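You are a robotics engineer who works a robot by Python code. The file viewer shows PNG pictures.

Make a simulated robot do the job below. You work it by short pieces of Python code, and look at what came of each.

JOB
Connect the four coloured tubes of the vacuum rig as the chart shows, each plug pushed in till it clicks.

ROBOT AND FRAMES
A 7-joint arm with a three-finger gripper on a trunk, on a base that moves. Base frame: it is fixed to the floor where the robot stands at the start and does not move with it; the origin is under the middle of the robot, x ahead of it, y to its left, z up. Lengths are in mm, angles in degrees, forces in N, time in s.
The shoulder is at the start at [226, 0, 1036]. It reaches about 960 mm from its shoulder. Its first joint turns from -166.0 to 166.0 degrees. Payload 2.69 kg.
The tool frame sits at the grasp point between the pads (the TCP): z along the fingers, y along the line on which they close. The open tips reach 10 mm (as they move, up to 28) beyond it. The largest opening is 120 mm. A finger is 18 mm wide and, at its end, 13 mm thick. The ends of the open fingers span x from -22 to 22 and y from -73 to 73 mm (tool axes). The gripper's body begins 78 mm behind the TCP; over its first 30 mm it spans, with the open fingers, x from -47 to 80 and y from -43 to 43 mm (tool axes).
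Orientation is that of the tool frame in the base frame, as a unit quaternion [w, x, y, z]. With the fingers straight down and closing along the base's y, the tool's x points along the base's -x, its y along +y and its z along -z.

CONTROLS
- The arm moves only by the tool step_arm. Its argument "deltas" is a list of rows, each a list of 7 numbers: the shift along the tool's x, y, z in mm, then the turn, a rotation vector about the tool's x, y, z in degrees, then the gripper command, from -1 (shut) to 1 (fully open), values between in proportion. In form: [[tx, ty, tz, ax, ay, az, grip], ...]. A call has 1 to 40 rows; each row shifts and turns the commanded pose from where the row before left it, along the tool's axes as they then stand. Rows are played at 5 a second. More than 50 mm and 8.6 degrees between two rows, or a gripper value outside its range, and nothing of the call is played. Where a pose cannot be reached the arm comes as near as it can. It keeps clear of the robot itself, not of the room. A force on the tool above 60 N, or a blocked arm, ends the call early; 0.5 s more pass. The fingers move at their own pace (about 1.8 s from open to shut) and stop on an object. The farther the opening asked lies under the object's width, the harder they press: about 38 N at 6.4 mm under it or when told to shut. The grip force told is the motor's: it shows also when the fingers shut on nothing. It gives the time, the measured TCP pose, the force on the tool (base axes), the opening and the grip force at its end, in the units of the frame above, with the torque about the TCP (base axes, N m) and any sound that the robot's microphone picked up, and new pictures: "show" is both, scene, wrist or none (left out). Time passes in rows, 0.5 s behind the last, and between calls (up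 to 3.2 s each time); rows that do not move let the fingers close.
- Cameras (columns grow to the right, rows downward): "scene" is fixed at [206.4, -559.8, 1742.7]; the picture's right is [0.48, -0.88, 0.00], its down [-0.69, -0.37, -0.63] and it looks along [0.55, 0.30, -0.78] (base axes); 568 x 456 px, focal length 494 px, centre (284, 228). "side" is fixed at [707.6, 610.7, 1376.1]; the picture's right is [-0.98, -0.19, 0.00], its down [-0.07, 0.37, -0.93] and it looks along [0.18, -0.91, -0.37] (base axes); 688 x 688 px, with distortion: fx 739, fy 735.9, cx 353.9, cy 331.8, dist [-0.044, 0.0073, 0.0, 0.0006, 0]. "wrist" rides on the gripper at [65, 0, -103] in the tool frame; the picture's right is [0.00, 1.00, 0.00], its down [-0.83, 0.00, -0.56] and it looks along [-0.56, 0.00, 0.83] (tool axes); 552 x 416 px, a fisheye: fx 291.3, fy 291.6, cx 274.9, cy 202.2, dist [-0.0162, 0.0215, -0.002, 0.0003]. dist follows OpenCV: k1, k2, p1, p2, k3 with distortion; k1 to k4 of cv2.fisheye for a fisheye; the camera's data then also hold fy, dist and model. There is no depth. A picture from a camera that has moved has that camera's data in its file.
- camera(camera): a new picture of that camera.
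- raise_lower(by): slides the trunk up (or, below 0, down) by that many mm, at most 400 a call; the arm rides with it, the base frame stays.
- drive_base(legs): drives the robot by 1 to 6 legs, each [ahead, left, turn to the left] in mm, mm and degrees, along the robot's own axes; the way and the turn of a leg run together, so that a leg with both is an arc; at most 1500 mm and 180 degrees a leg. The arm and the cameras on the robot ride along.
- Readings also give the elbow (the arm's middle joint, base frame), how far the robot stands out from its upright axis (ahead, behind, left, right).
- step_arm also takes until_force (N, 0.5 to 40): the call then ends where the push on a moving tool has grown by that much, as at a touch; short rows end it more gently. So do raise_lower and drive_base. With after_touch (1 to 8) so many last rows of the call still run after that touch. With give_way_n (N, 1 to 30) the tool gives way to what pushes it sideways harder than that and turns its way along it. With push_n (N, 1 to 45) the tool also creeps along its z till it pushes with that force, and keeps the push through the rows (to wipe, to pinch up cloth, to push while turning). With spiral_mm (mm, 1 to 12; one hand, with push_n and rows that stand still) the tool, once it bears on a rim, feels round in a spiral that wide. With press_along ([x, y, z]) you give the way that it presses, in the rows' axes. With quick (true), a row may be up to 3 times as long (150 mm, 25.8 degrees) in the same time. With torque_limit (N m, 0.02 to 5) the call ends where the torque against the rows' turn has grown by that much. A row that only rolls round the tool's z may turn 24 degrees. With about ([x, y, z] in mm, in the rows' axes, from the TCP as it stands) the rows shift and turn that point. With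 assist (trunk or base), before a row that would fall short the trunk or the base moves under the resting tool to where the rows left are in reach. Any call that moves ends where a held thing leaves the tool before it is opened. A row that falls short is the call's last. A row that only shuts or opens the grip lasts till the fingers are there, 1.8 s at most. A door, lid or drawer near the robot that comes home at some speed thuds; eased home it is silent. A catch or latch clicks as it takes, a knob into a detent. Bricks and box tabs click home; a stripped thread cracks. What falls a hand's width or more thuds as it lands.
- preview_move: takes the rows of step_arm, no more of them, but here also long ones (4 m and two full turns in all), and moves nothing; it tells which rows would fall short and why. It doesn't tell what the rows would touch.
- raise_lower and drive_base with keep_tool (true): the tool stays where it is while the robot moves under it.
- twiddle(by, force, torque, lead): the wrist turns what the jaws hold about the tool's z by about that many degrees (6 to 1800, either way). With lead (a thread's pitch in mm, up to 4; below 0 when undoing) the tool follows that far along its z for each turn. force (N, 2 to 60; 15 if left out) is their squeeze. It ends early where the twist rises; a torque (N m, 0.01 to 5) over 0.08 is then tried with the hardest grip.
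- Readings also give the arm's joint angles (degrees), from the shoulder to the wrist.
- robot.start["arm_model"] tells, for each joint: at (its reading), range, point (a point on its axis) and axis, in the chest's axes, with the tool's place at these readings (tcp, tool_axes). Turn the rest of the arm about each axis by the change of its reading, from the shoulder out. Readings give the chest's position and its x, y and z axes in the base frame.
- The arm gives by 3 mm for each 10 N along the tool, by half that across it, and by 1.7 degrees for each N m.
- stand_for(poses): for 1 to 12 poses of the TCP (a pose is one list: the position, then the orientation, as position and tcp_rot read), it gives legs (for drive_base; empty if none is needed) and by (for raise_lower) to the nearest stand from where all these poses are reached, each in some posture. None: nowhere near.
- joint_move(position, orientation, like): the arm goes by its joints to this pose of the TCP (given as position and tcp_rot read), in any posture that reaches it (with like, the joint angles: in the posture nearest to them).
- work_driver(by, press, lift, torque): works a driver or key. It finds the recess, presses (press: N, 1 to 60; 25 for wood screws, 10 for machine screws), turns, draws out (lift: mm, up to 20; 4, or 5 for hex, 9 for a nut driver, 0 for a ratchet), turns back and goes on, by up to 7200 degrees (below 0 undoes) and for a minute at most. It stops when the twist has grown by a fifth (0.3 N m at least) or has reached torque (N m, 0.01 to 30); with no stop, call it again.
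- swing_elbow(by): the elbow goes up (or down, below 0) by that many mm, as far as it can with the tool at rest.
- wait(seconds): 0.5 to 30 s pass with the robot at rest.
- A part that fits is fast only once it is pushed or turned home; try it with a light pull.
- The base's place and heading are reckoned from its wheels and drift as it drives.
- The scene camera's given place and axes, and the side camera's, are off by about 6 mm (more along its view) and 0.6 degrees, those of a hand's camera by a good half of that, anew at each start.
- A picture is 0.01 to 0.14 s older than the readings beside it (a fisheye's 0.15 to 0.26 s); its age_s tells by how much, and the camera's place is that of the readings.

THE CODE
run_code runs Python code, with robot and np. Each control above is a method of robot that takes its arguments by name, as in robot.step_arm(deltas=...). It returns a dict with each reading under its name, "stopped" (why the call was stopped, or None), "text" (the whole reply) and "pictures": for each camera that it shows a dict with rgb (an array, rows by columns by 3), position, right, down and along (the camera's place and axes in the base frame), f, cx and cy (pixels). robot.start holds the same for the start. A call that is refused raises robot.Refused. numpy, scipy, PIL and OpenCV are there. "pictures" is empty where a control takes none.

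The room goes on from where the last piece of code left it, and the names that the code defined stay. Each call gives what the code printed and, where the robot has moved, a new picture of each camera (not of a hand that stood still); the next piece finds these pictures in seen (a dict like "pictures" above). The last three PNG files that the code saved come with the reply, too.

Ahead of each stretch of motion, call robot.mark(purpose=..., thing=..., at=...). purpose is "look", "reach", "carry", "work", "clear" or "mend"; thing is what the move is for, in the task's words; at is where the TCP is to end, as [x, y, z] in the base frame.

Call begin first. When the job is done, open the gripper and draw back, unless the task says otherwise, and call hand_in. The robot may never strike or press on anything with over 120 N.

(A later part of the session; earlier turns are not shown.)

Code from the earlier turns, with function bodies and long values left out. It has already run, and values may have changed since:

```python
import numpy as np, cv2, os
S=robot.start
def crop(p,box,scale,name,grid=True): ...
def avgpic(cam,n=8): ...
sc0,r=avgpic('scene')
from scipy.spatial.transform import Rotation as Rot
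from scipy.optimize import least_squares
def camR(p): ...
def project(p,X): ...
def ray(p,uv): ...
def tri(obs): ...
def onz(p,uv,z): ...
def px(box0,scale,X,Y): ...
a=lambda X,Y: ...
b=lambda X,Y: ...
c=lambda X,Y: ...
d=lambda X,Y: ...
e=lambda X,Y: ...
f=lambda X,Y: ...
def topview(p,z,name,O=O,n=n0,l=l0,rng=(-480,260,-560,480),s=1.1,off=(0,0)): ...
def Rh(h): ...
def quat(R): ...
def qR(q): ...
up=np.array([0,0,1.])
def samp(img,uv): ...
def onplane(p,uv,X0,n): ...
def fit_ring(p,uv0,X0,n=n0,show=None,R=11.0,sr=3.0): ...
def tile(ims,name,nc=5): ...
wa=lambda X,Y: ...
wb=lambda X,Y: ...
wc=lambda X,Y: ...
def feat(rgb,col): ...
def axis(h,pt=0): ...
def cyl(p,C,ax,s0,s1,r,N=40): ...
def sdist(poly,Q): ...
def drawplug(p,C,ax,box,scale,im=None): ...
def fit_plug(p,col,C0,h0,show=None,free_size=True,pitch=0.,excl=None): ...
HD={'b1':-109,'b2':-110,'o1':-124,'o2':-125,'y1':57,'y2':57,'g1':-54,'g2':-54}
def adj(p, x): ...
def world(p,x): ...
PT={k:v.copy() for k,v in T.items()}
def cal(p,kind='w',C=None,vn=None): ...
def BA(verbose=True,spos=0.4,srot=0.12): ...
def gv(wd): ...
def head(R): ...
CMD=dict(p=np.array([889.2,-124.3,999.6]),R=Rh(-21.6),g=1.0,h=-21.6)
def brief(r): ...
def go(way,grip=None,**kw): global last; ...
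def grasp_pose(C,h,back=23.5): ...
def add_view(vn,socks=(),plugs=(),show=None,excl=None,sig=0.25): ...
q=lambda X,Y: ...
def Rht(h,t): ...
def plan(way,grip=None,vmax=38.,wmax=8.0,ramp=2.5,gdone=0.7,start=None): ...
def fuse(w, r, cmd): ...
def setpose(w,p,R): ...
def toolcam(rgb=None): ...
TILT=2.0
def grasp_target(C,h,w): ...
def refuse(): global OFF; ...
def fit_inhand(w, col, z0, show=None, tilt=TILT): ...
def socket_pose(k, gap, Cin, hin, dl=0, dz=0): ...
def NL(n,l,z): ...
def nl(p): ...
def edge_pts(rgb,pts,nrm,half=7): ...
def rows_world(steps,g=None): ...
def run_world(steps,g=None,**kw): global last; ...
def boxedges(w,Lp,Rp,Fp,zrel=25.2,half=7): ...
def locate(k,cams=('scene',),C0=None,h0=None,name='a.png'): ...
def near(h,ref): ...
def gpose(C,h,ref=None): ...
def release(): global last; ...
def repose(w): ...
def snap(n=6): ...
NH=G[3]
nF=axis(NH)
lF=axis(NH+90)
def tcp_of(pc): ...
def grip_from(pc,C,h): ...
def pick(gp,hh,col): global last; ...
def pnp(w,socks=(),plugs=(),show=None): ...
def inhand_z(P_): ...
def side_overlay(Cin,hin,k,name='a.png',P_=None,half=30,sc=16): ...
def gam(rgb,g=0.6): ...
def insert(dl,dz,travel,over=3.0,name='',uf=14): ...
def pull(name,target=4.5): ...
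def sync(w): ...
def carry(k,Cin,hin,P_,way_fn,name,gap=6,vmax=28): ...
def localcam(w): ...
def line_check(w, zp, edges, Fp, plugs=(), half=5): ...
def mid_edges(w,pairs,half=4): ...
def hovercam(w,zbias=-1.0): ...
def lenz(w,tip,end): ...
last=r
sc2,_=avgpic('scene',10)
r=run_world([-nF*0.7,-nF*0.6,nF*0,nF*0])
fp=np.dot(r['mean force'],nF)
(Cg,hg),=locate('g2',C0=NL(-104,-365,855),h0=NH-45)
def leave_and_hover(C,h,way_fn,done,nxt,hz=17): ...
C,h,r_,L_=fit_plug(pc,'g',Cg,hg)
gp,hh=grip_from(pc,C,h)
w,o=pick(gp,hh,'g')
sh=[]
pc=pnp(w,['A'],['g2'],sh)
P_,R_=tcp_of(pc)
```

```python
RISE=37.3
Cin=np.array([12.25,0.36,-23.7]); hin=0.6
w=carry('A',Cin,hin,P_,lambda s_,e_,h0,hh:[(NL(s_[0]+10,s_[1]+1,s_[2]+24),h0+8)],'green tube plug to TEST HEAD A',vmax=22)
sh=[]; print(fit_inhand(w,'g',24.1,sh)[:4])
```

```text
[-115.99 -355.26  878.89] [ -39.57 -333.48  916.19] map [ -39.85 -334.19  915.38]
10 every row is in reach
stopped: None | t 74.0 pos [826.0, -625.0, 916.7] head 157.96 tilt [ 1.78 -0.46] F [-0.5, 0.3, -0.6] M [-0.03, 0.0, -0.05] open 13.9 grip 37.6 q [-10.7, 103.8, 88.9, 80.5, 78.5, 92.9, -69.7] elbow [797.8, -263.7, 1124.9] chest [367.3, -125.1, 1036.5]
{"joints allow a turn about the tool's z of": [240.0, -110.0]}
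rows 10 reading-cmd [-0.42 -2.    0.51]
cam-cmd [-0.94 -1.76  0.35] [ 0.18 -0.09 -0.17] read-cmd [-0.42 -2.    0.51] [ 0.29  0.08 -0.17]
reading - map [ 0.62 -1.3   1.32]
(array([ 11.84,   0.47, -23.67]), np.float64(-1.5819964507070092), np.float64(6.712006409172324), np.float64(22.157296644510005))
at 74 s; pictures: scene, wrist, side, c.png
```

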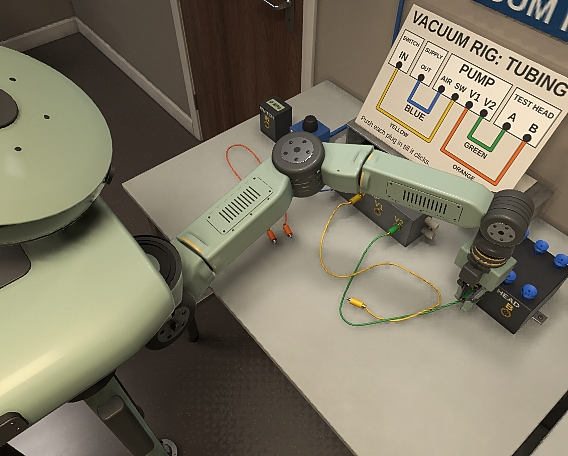

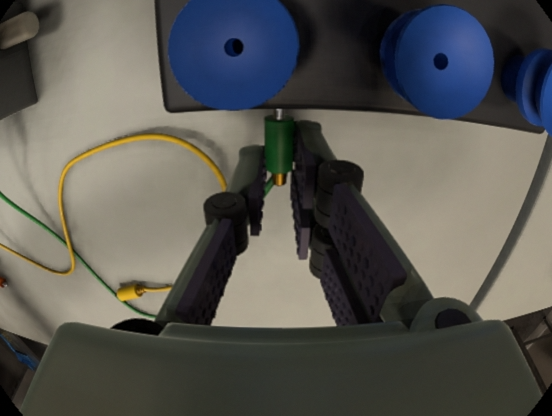

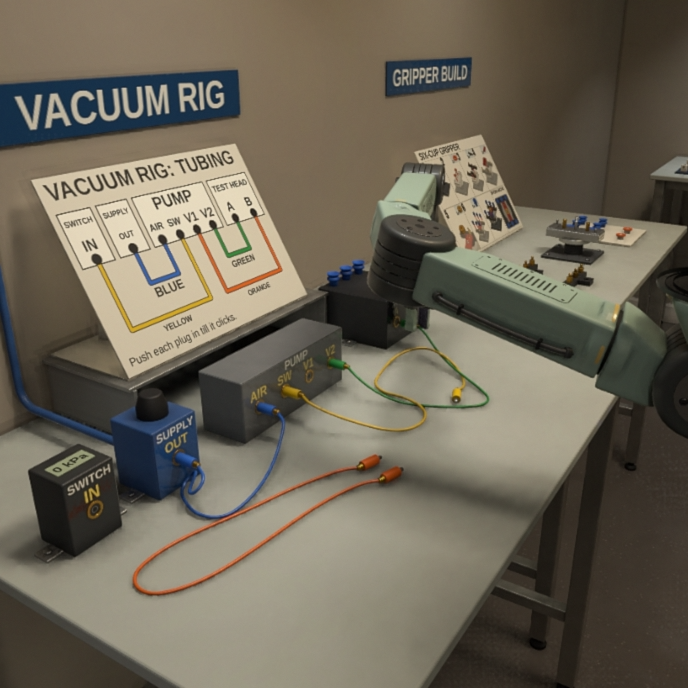

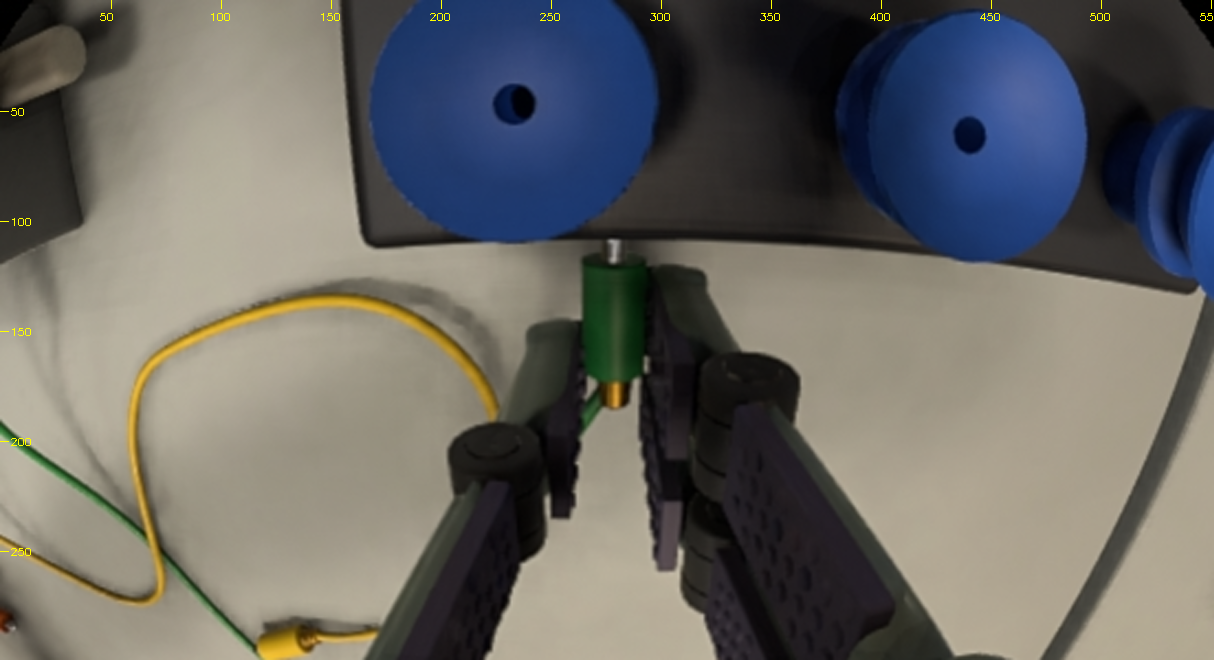

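```python
line_check(w,-23.7,[(35,[(156,15),(158,45),(160,75),(162,95)]),(-105,[(544,129.5)])],[(180,111),(200,110),(262,108),(300,108),(340,109),(400,112),(485,122),(520,129)],half=3)
crop(gam(w['rgb']),(470,70,552,170),9,'a.png')
sc2,_=avgpic('scene',12); crop(sc2,(305,235,475,345),7,'b.png')
sd2,_=avgpic('side',12); crop(sd2,(350,315,510,440),7,'c.png')
```

```text
socket -1 mm over plug: face x 41.03 yaw 0.53 socket y by edges [ 1.01 -0.84] by plugs []
socket +0 mm over plug: face x 41.26 yaw 0.53 socket y by edges [0.61 0.47] by plugs []
socket +1 mm over plug: face x 41.50 yaw 0.53 socket y by edges [0.2  1.77] by plugs []
at 74 s; pictures: a.png, b.png, c.png
```

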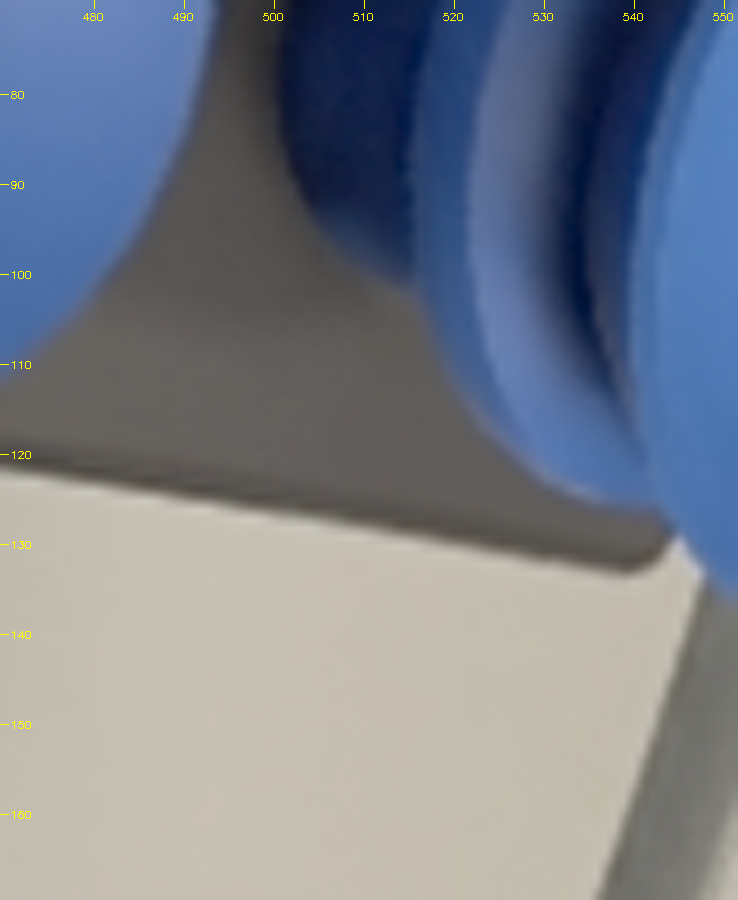

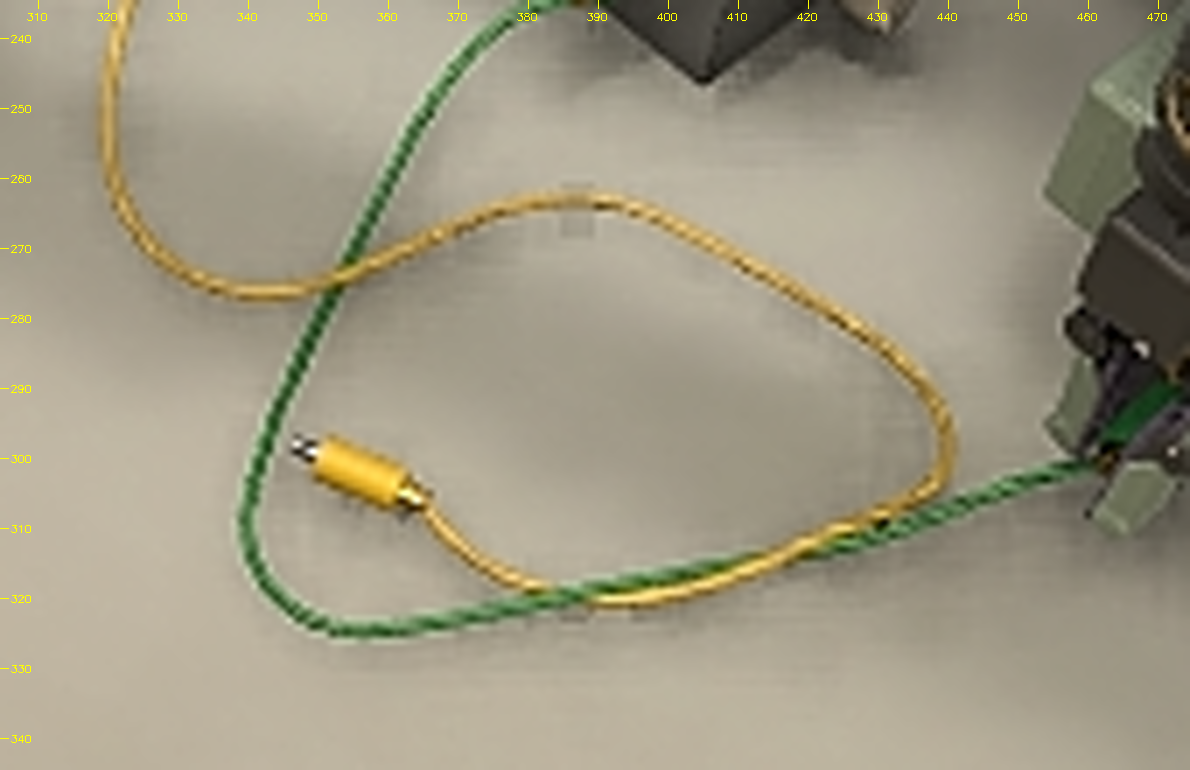

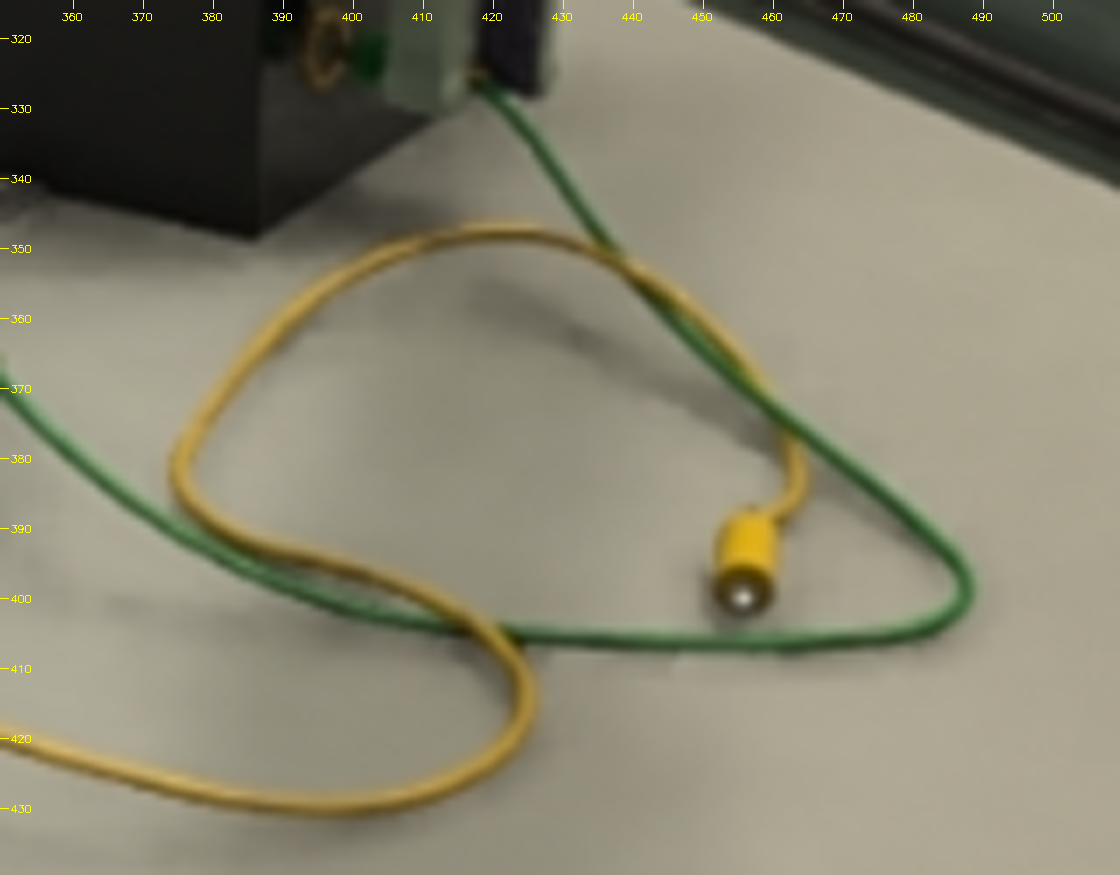

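```python
r=insert(0.0,0.0,15.7,3.8,'green tube plug into TEST HEAD A',uf=16)
w,_=avgpic('wrist',4); crop(w,(120,60,440,240),3.5,'c.png')
if 'snap' in str(r.get('heard')):
    r=pull('green tube plug in TEST HEAD A',4.5)
    w,_=avgpic('wrist',4); crop(w,(120,60,440,240),3.5,'d.png')
(Cy,hy),=locate('y2',C0=onz(cal(sc0,'sc'),(356.3,301.8),855),h0=NH+102)
sc2,_=avgpic('scene',10); topview(cal(sc2,'sc'),851,'b.png',O=PT['SW']*[1,1,0],n=nF,l=lF,rng=(-330,60,-480,420),s=1.3)
```

```text
stopped: None | t 77.5 pos [838.4, -629.1, 917.8] head 157.74 tilt [ 1.46 -0.29] F [-11.6, 8.5, 0.8] M [0.11, 0.18, 0.05] open 13.9 grip 37.8 q [-9.3, 103.5, 89.4, 76.6, 78.4, 93.5, -67.1] elbow [797.2, -270.1, 1119.4] chest [367.1, -124.8, 1036.9]
{"joints allow a turn about the tool's z of": [240.0, -110.0], 'heard': 'snap'}
nl [ -26.19 -334.82  917.8 ] F(n,l,z) [-13.89   3.71   0.8 ]
['heard: snap']
moved [13.04  0.68  1.1 ]
stopped: None | t 78.6 pos [838.1, -628.9, 917.3] head 157.96 tilt [ 2.18 -0.78] F [4.3, -4.5, -1.0] M [-0.1, -0.06, -0.12] open 13.9 grip 38.2 q [-10.0, 103.7, 89.3, 78.1, 78.9, 92.7, -67.9] elbow [799.7, -267.1, 1122.7] chest [367.2, -126.0, 1036.7]
{'mean force': [3.8, -4.52, -0.59], "joints allow a turn about the tool's z of": [240.0, -110.0]}
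nl [ -26.54 -334.74  917.3 ] F(n,l,z) [ 5.64 -2.63 -1.  ]
dist 7.1732316701632035 mean pull 5.180526554472918
y2 scene [-187.16 -193.89  855.  ] h 118.1 r 7.0 L 25.3
at 79 s; pictures: scene, wrist, side, d.png, a.png, b.png
```

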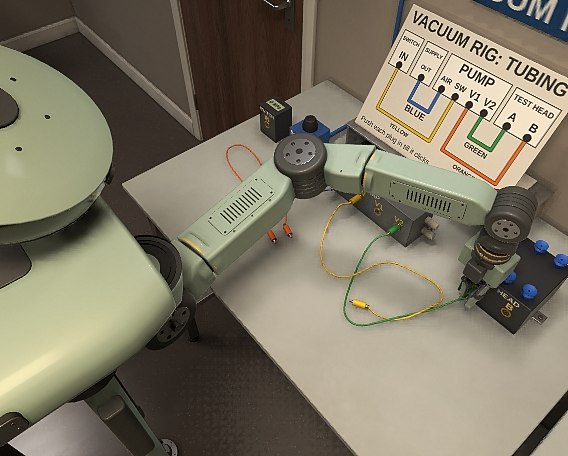

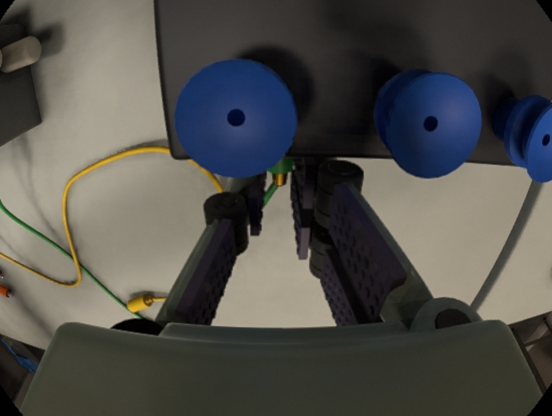

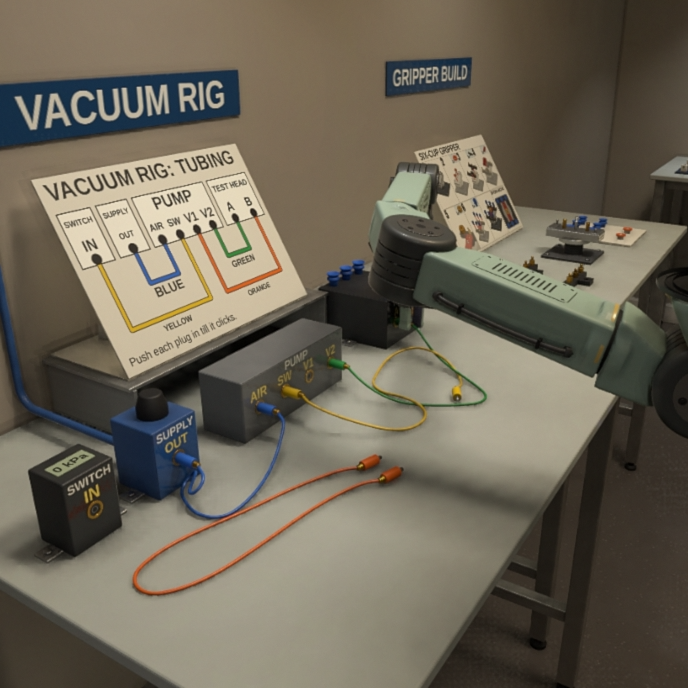

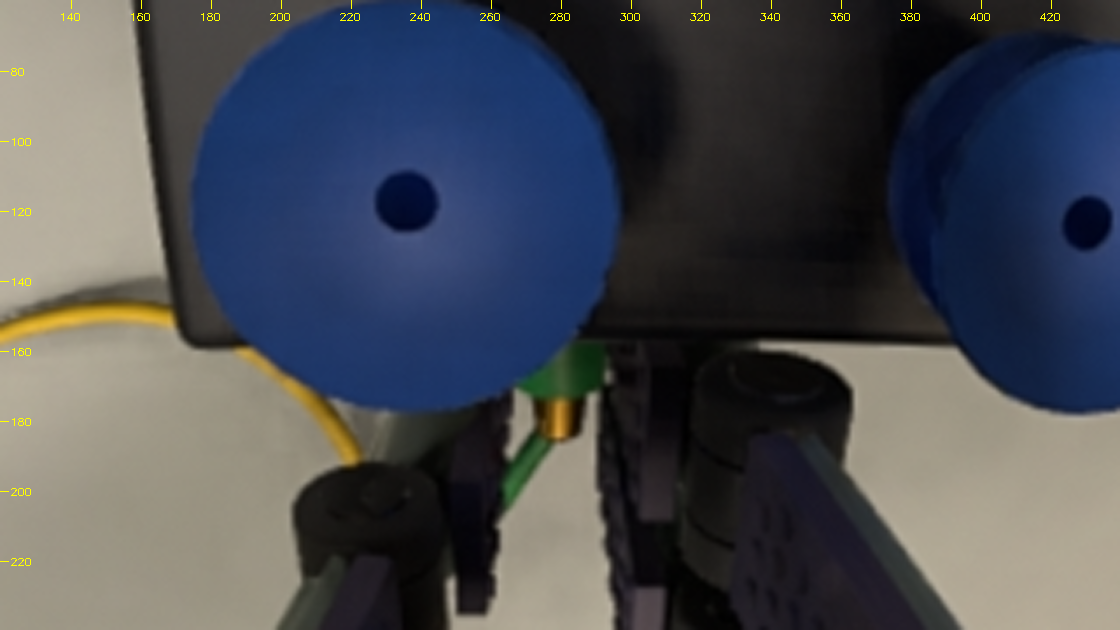

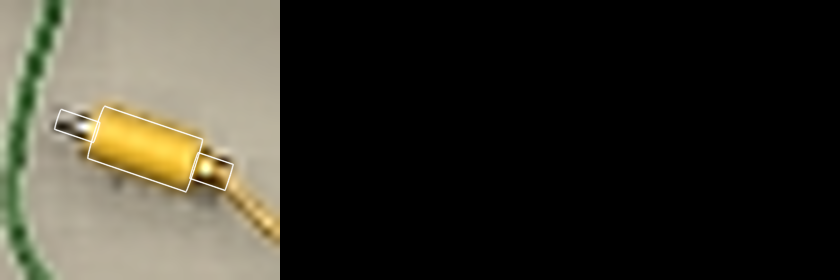

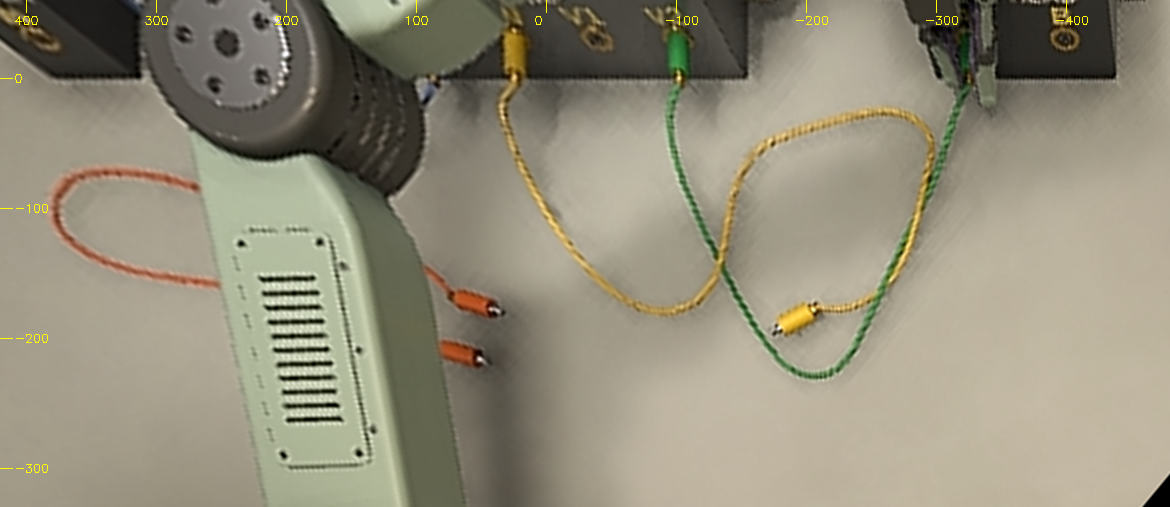

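```python
AM=S['arm_model']
def fk(q):
    R=np.eye(3); t=np.zeros(3); pts=[]
    for i in range(7):
        a_=np.array(AM['axis'][i]); p_=np.array(AM['point'][i]); pts.append(R@p_+t)
        Ri=Rot.from_rotvec(a_/np.linalg.norm(a_)*np.radians(q[i]-AM['at'][i])).as_matrix()
        t=R@(p_-Ri@p_)+t; R=R@Ri
    return R@np.array(AM['tcp'])+t,R@np.array(AM['tool_axes']).T,pts
def ik(p,R,q0,shift=np.zeros(3),ez=70):
    Rc=np.array(last['chest axes']).T; pc_=np.array(last['chest position'])+shift
    pl=Rc.T@(p-pc_); Rl=Rc.T@R
    def res(q):
        a_,b_,pts=fk(q); return np.r_[a_-pl,np.degrees(Rot.from_matrix(b_@Rl.T).as_rotvec())*3,(pts[3][2]-ez)*0.05]
    s=least_squares(res,q0); return s.x.round(1),np.abs(s.fun[:6]).max().round(2)
q0=np.array(last['joint angles'])
print('check',ik(np.array(last['position']),qR(last['tcp_rot']),q0,ez=86))
pk=Cy-axis(hy)*12+up*24
print('pick B',ik(pk,Rht(hy+180,2),np.r_[-35,110,90,116,72,82,-190],ez=170)); print('pick A',ik(pk,Rht(hy,-2),np.r_[-35,110,90,116,72,82,-20]))
for sh_ in [(0,0),(40,100),(50,110),(30,130),(20,150)]:
    sv=nF*sh_[0]+lF*sh_[1]
    print(sh_,'IN/A',ik(PT['IN']-nF*24+up*24,Rht(NH,-2),np.r_[-75,100,90,70,75,90,170],sv),'B/B',ik(PT['B']-nF*24+up*24,Rht(NH+180,2),q0,sv),'o2',ik(PT['o2']+lF*12+up*24,Rht(NH+75,2),np.r_[-75,100,90,120,75,90,60],sv))
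print(nl(np.array(last['chest position'])+nF*100))
```

```text
check (array([-10.1, 103.7,  89.2,  78.2,  78.9,  92.7, -68. ]), np.float64(0.0))
pick B (array([ -37.2,  118.5,   93.7,  120.9,   65.9,   74.8, -197.5]), np.float64(0.0))
pick A (array([-36.7, 100.6,  83.5, 120.9,  76.9,  91.9, -23.2]), np.float64(0.0))
(0, 0) IN/A (array([-68.6, 101.1,  88.9,  61.9,  80.5,  94.2, 185.8]), np.float64(0.0)) B/B (array([  1.6, 101. ,  88.1,  65.9,  82.6,  95.5, -68.3]), np.float64(0.0)) o2 (array([-86.6, 100.3,  81.2, 130.5,  74.7,  88.9,  60.1]), np.float64(0.0))
(40, 100) IN/A (array([-76.3, 100.6,  84.2,  88.2,  80. ,  94.1, 166.8]), np.float64(0.0)) B/B (array([ 17.2, 101.3,  90.7,  53.1,  82.5,  95.5, -70.8]), np.float64(0.0)) o2 (array([-76.5, 100. ,  77.9, 141. ,  73.1,  88.1,  39.2]), np.float64(0.0))
(50, 110) IN/A (array([-77.6, 100.6,  83.6,  91.5,  79.7,  94.1, 164.7]), np.float64(0.0)) B/B (array([ 18.4, 101.3,  90.7,  53. ,  82.5,  95.6, -72. ]), np.float64(0.0)) o2 (array([-75.6, 100. ,  77.2, 142.7,  72.7,  88. ,  36.5]), np.float64(0.0))
(30, 130) IN/A (array([-73.8, 100.6,  83.9,  89.6,  80. ,  94.1, 162.8]), np.float64(0.0)) B/B (array([ 26.1, 101.7,  95.2,  38.1,  80.5,  95.1, -64.4]), np.float64(0.0)) o2 (array([-69.9, 100.1,  78.5, 139.4,  73.6,  88.1,  34.3]), np.float64(0.0))
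(20, 150) IN/A (array([-71.5, 100.6,  83.9,  89.6,  80. ,  94.1, 160.5]), np.float64(0.0)) B/B (array([ 46. , 105.7, 180.6,  13.2,   0.9,  90.9, -46.1]), np.float64(0.45)) o2 (array([-65.3, 100.1,  79.1, 137.4,  74.1,  88.1,  31.6]), np.float64(0.0))
[-547.76  -36.85 1036.7 ]
at 79 s; pictures: none, as the robot has not moved
```

```python
GINA=np.array([-12.5,-0.45,24.6])
def gposeA(C,h,ref): 
    hh=near(h,ref); return C-Rht(hh,-TILT)@GINA,hh
gp,hh=gposeA(Cy,hy,CMD['h']); hov=gp+[0,0,19]
p0=np.array(last['position']); s_=nl(p0)
robot.mark(purpose='clear',thing='green tube plug in TEST HEAD A',at=[float(v) for v in NL(s_[0]-10,s_[1],s_[2]+20)])
release()
CMD['p']=0.5*(p0+np.array(last['position']))-nF*1.2-up*0.6; s_=nl(CMD['p']); e_=nl(hov); h0=CMD['h']; print(s_,e_,h0,hh)
way=[(NL(s_[0]-10,s_[1],s_[2]+20),h0,TILT),(NL(-90,s_[1]+45,s_[2]+28),h0-22,0.5),(NL(e_[0]+14,e_[1]-12,e_[2]+20),hh+6,-TILT),(hov,hh,-TILT)]
rows,end=plan(way,gv(27),vmax=32,ramp=3); tx=robot.preview_move(deltas=rows)['text']; print(len(rows),tx)
if 'every row is in reach' in tx:
    robot.mark(purpose='reach',thing='yellow tube, second plug',at=[float(v) for v in gp])
    r=go(way,gv(27),vmax=32,ramp=3)
    w=snap(); crop(w,(120,40,440,310),3.5,'c.png')
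```

```text
stopped: None | t 80.0 pos [838.2, -628.9, 917.3] head 157.85 tilt [ 2.18 -0.78] F [0.3, 0.1, 0.7] M [0.04, 0.02, -0.03] open 27.1 grip 0.1 q [-9.9, 103.6, 89.3, 78.0, 79.0, 92.7, -67.8] elbow [799.7, -267.1, 1122.7] chest [366.9, -125.7, 1036.8]
{'mean force': [0.02, -0.19, 0.26], "joints allow a turn about the tool's z of": [240.0, -110.0]}
[ -27.69 -334.72  916.7 ] [-181.27 -205.88  898.15] 158.1363224235752 96.8426015225304
12 every row is in reach
stopped: None | t 82.9 pos [739.6, -451.3, 900.7] head 96.65 tilt [0.13 1.87] F [0.8, 1.0, 0.8] M [0.02, -0.02, 0.01] open 27.1 grip 0.1 q [-36.2, 99.2, 79.6, 120.4, 76.3, 96.1, -23.9] elbow [810.5, -107.3, 1100.6] chest [366.8, -125.7, 1036.8]
{"joints allow a turn about the tool's z of": [190.0, -150.0]}
rows 12 reading-cmd [-1.04  1.4   2.55]
cam-cmd [-2.51  4.24  2.06] [-0.19 -0.28 -0.1 ] read-cmd [-1.04  1.4   2.55] [-0.11 -0.37 -0.2 ]
at 83 s; pictures: scene, wrist, side, c.png
```

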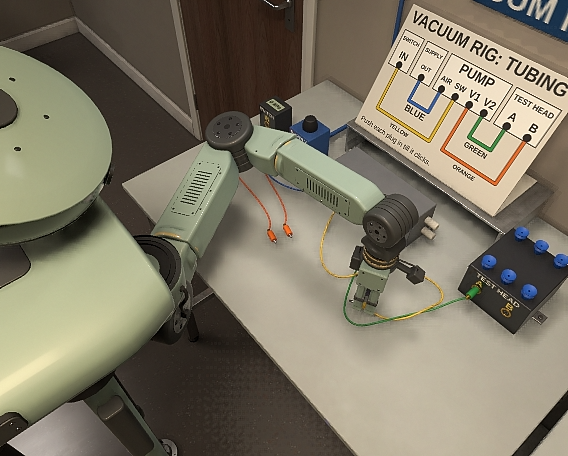

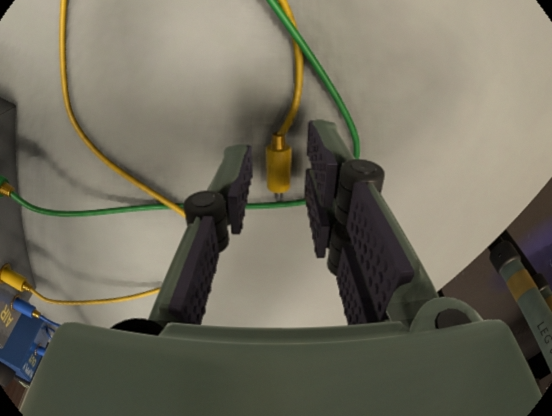

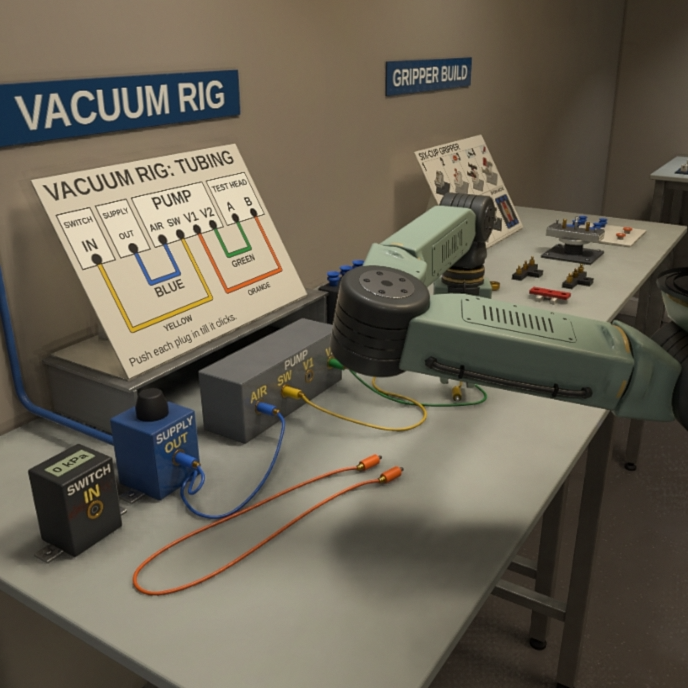

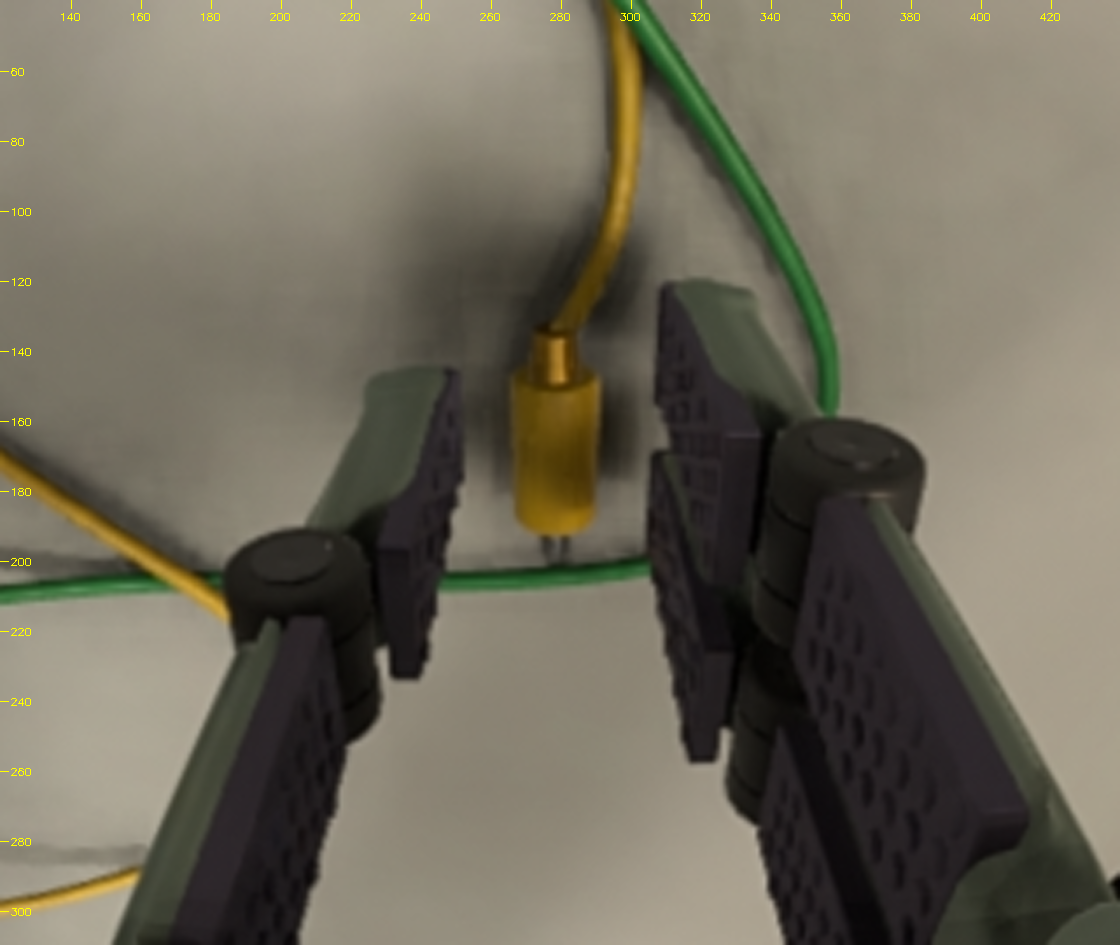

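```python
def localcamA(w):
    R=Rht(0,-TILT); p=toolcam(w['rgb']); qc=dict(p); qc['position']=R@p['position']
    for k in('right','down','along'): qc[k]=R@p[k]
    return qc
def fit_inhandA(w,col,z0,show=None):
    qc=localcamA(w); return fit_plug(qc,col,Rht(0,-TILT)@np.array([-12.3,-0.5,z0]),0.,show)
sh=[]
for zb in (-0.5,-1.0,-2):
    pc=hovercam(w,zb); C,h,r_,L_=fit_plug(pc,'y',Cy,hy,sh); print(zb,nl(C),h-NH,r_,L_)
pc=hovercam(w,-1.0); C,h,r_,L_=fit_plug(pc,'y',Cy,hy)
P_,R_=tcp_of(pc); ax=axis(h); lat=axis(h+90)
for u in [(250,205),(300,202),(356,150),(350,118),(335,92),(298,100),(293,117)]:
    X=onz(pc,u,851); print(u,'behind front %.1f left %.1f'%(12-(X-C)@ax,(X-C)@lat))
Rrel=CMD['R']@R_.T; Cc=CMD['p']+Rrel@(C-P_); ac=Rrel@axis(h)
gp,hh=gposeA(Cc,np.degrees(np.arctan2(ac[1],ac[0])),CMD['h']); print(R_.T@(C-P_),CMD['R'].T@(gp-CMD['p']),hh-CMD['h'])
mid=gp.copy(); mid[2]+=9
r=go([(mid,hh),(gp,hh)],vmax=5,ramp=2,until_force=4)
w=snap(); sh=[]; print(fit_inhandA(w,'y',24.4,sh)); tile(sh,'a.png',1); crop(w,(190,90,380,270),5,'b.png')
```

```text
-0.5 [-188.96 -192.39  855.  ] 118.21697943827044 6.488270622002982 25.048004290962183
-1.0 [-188.83 -192.63  855.  ] 118.21270480505731 6.472361558649804 24.964777531098047
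-2 [-188.56 -193.12  855.  ] 118.21225985534417 6.436705709119302 24.798537360112597
(250, 205) behind front -17.3 left -17.9
(300, 202) behind front -14.8 left 14.0
(356, 150) behind front 22.5 left 45.2
(350, 118) behind front 42.0 left 39.2
(335, 92) behind front 56.3 left 29.6
(298, 100) behind front 51.1 left 10.2
(293, 117) behind front 41.4 left 7.8
[-11.71  -0.35  44.98] [ 0.79  0.05 20.38] 0.2221806339969845
stopped: None | t 84.9 pos [740.6, -452.4, 878.7] head 96.81 tilt [0.05 1.95] F [0.0, 0.1, 2.9] M [-0.04, 0.04, -0.02] open 27.1 grip 0.1 q [-36.0, 97.5, 81.5, 120.9, 78.7, 95.2, -24.1] elbow [813.6, -107.4, 1088.0] chest [366.1, -125.2, 1034.8]
{"joints allow a turn about the tool's z of": [190.0, -150.0]}
rows 7 reading-cmd [-0.01  0.38  0.95]
cam-cmd [-3.24  2.79  2.16] [-0.18 -0.26 -0.36] read-cmd [-0.01  0.38  0.95] [-0.03 -0.28 -0.26]
(array([ 14.11,   0.09, -23.96]), np.float64(-0.11809109022815255), np.float64(6.490074649783324), np.float64(25.111435478736226))
at 85 s; pictures: scene, wrist, side, a.png, b.png
```

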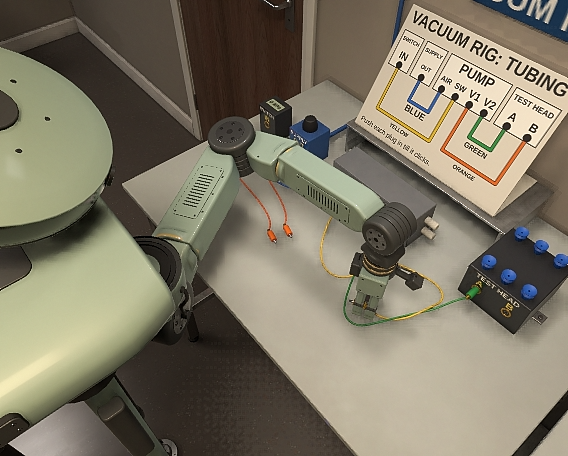

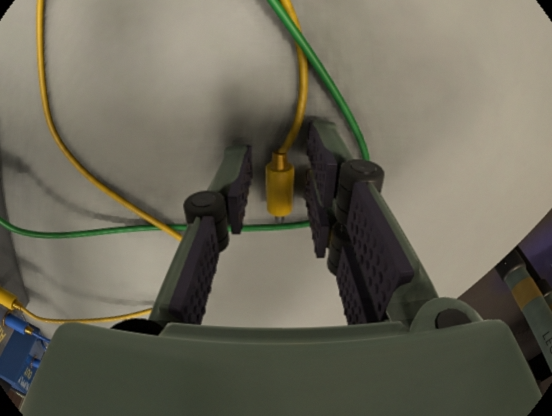

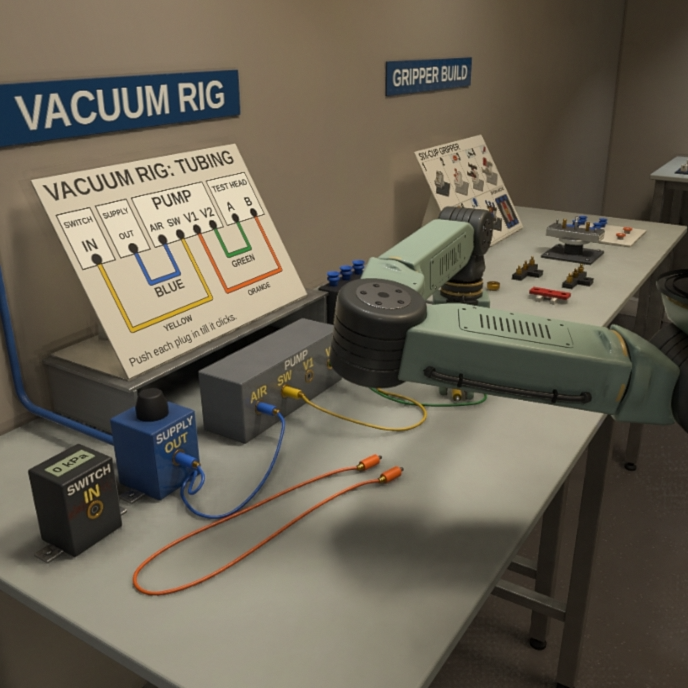

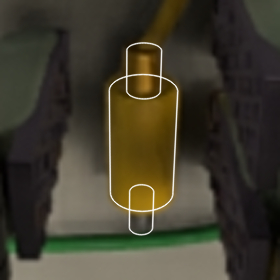

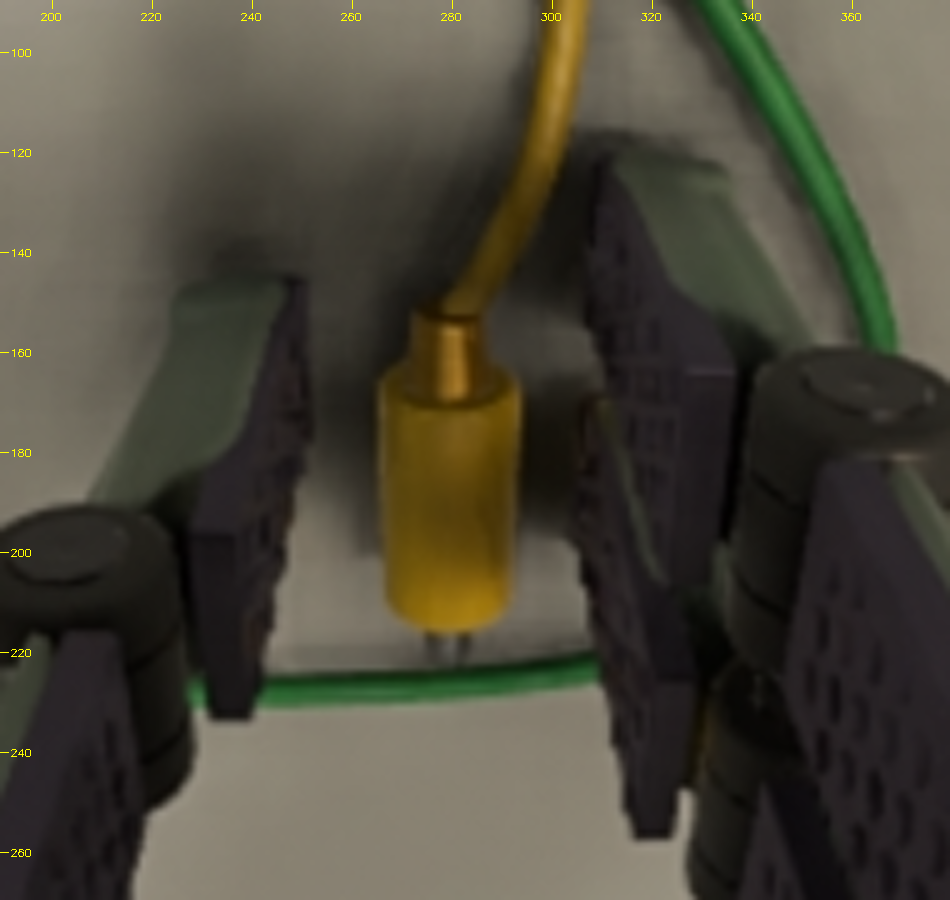

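```python
rows=rows_world([up*0.7+axis(CMD['h'])*0.5]); rows.append([0,0,0,0,0,0,-1.0]); CMD['p']=CMD['p']+up*0.7+axis(CMD['h'])*0.5; CMD['g']=-1.0
r=robot.step_arm(deltas=rows); last=r; brief(r)
w=snap(); sh=[]; print(fit_inhandA(w,'y',24.4,sh)); tile(sh,'a.png',1); crop(w,(190,90,380,270),5,'b.png')
```

```text
stopped: None | t 86.0 pos [740.5, -452.4, 878.6] head 96.81 tilt [0.05 1.95] F [-0.9, 0.1, -0.1] M [-0.03, -0.01, 0.0] open 14.0 grip 37.1 q [-36.1, 97.5, 81.5, 120.9, 78.7, 95.2, -24.1] elbow [813.6, -107.4, 1088.0] chest [366.1, -125.3, 1034.7]
{"joints allow a turn about the tool's z of": [190.0, -150.0]}
cam-cmd [-3.28  2.4   1.46] [-0.22 -0.23 -0.37] read-cmd [-0.05 -0.11  0.15] [-0.03 -0.28 -0.26]
(array([ 15.69,  -0.32, -23.96]), np.float64(-0.6247680016001433), np.float64(6.6180417110173835), np.float64(25.24326237227072))
at 86 s; pictures: scene, wrist, side, a.png, b.png
```

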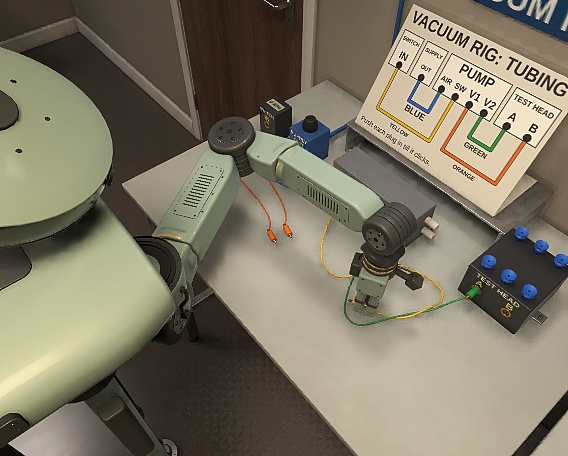

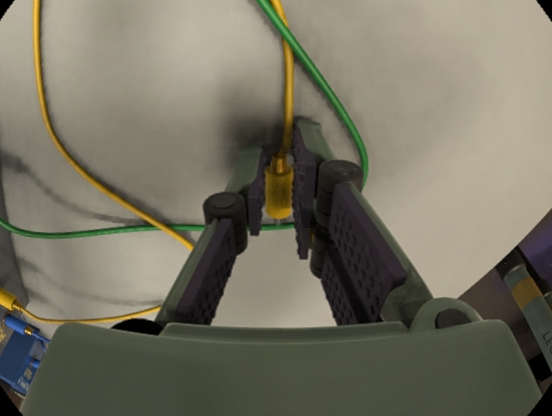

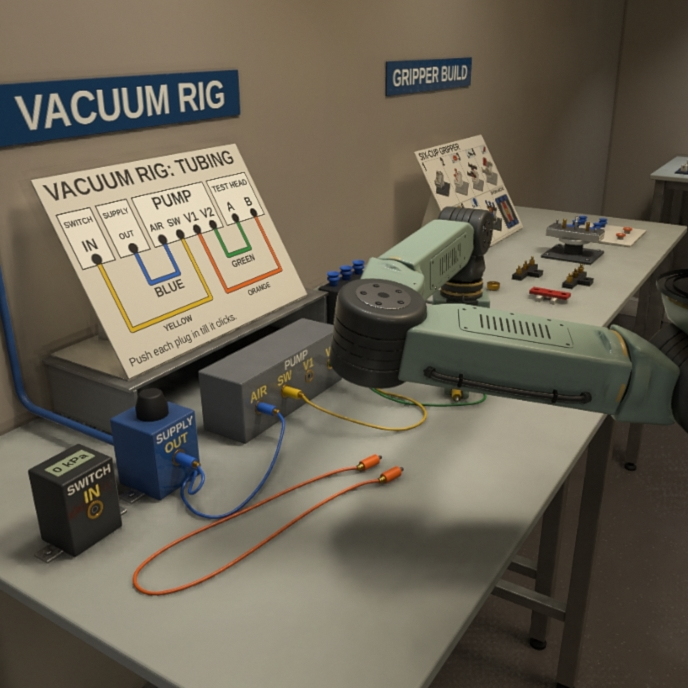

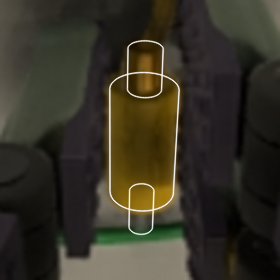

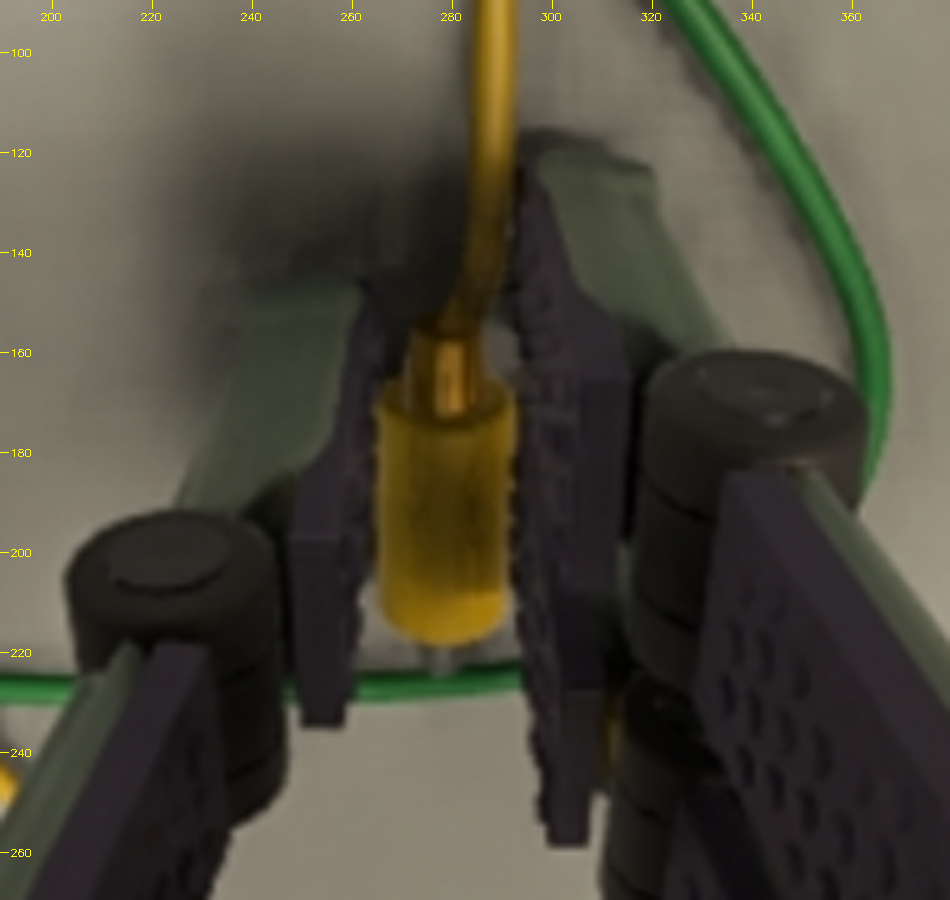

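```python
s_=nl(CMD['p']); h0=CMD['h']; ZPICK=CMD['p'][2]
CinA=np.array([15.6,-0.32,-24.0]); hinA=-0.5
robot.mark(purpose='carry',thing='yellow tube plug to SWITCH IN',at=[float(v) for v in PT['IN']-nF*50+up*24])
r=go([(NL(s_[0]+1,s_[1]+4,s_[2]+26),h0-2),(NL(-160,-130,s_[2]+58),h0-28)],vmax=22,ramp=2.5)
hd=np.radians(last['robot x, y, heading'][2]); sv=nF*38+lF*114
leg=[float(sv[0]*np.cos(hd)+sv[1]*np.sin(hd)),float(-sv[0]*np.sin(hd)+sv[1]*np.cos(hd)),0.0]; print(leg)
if np.linalg.norm(r['ft_force'])<3:
    p0=np.array(r['position']); r=robot.drive_base(legs=[leg]); last=r; brief(r); print('base moved',nl(np.array(r['position']))-nl(p0),r['robot x, y, heading'])
sc2,_=avgpic('scene',8); topview(cal(sc2,'sc'),851,'b.png',O=PT['SW']*[1,1,0],n=nF,l=lF,rng=(-330,60,-480,420),s=1.3)
```

```text
stopped: None | t 88.0 pos [788.2, -392.5, 937.0] head 68.97 tilt [1.02 1.95] F [-0.5, 0.2, -0.5] M [0.0, -0.01, 0.0] open 14.0 grip 37.7 q [-47.5, 103.1, 75.7, 119.3, 72.4, 97.7, 15.0] elbow [787.1, -41.7, 1125.0] chest [367.6, -126.1, 1036.1]
{"joints allow a turn about the tool's z of": [160.0, -190.0]}
rows 8 reading-cmd [ 0.22 -2.8   0.55]
[36.931243298138156, 114.35070296440563, 0.0]
stopped: None | t 89.6 pos [861.7, -304.0, 935.9] head 69.22 tilt [0.67 1.85] F [-0.4, 0.4, 0.0] M [-0.02, 0.03, 0.01] open 14.0 grip 37.6 q [-47.4, 102.9, 75.8, 119.2, 72.3, 97.7, 15.1] elbow [861.5, 46.7, 1127.8] chest [439.5, -37.3, 1036.0]
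base moved [ 36.4  109.13  -1.1 ] [323.9, 6.9, -21.7]
at 90 s; pictures: scene, wrist, side, b.png
```

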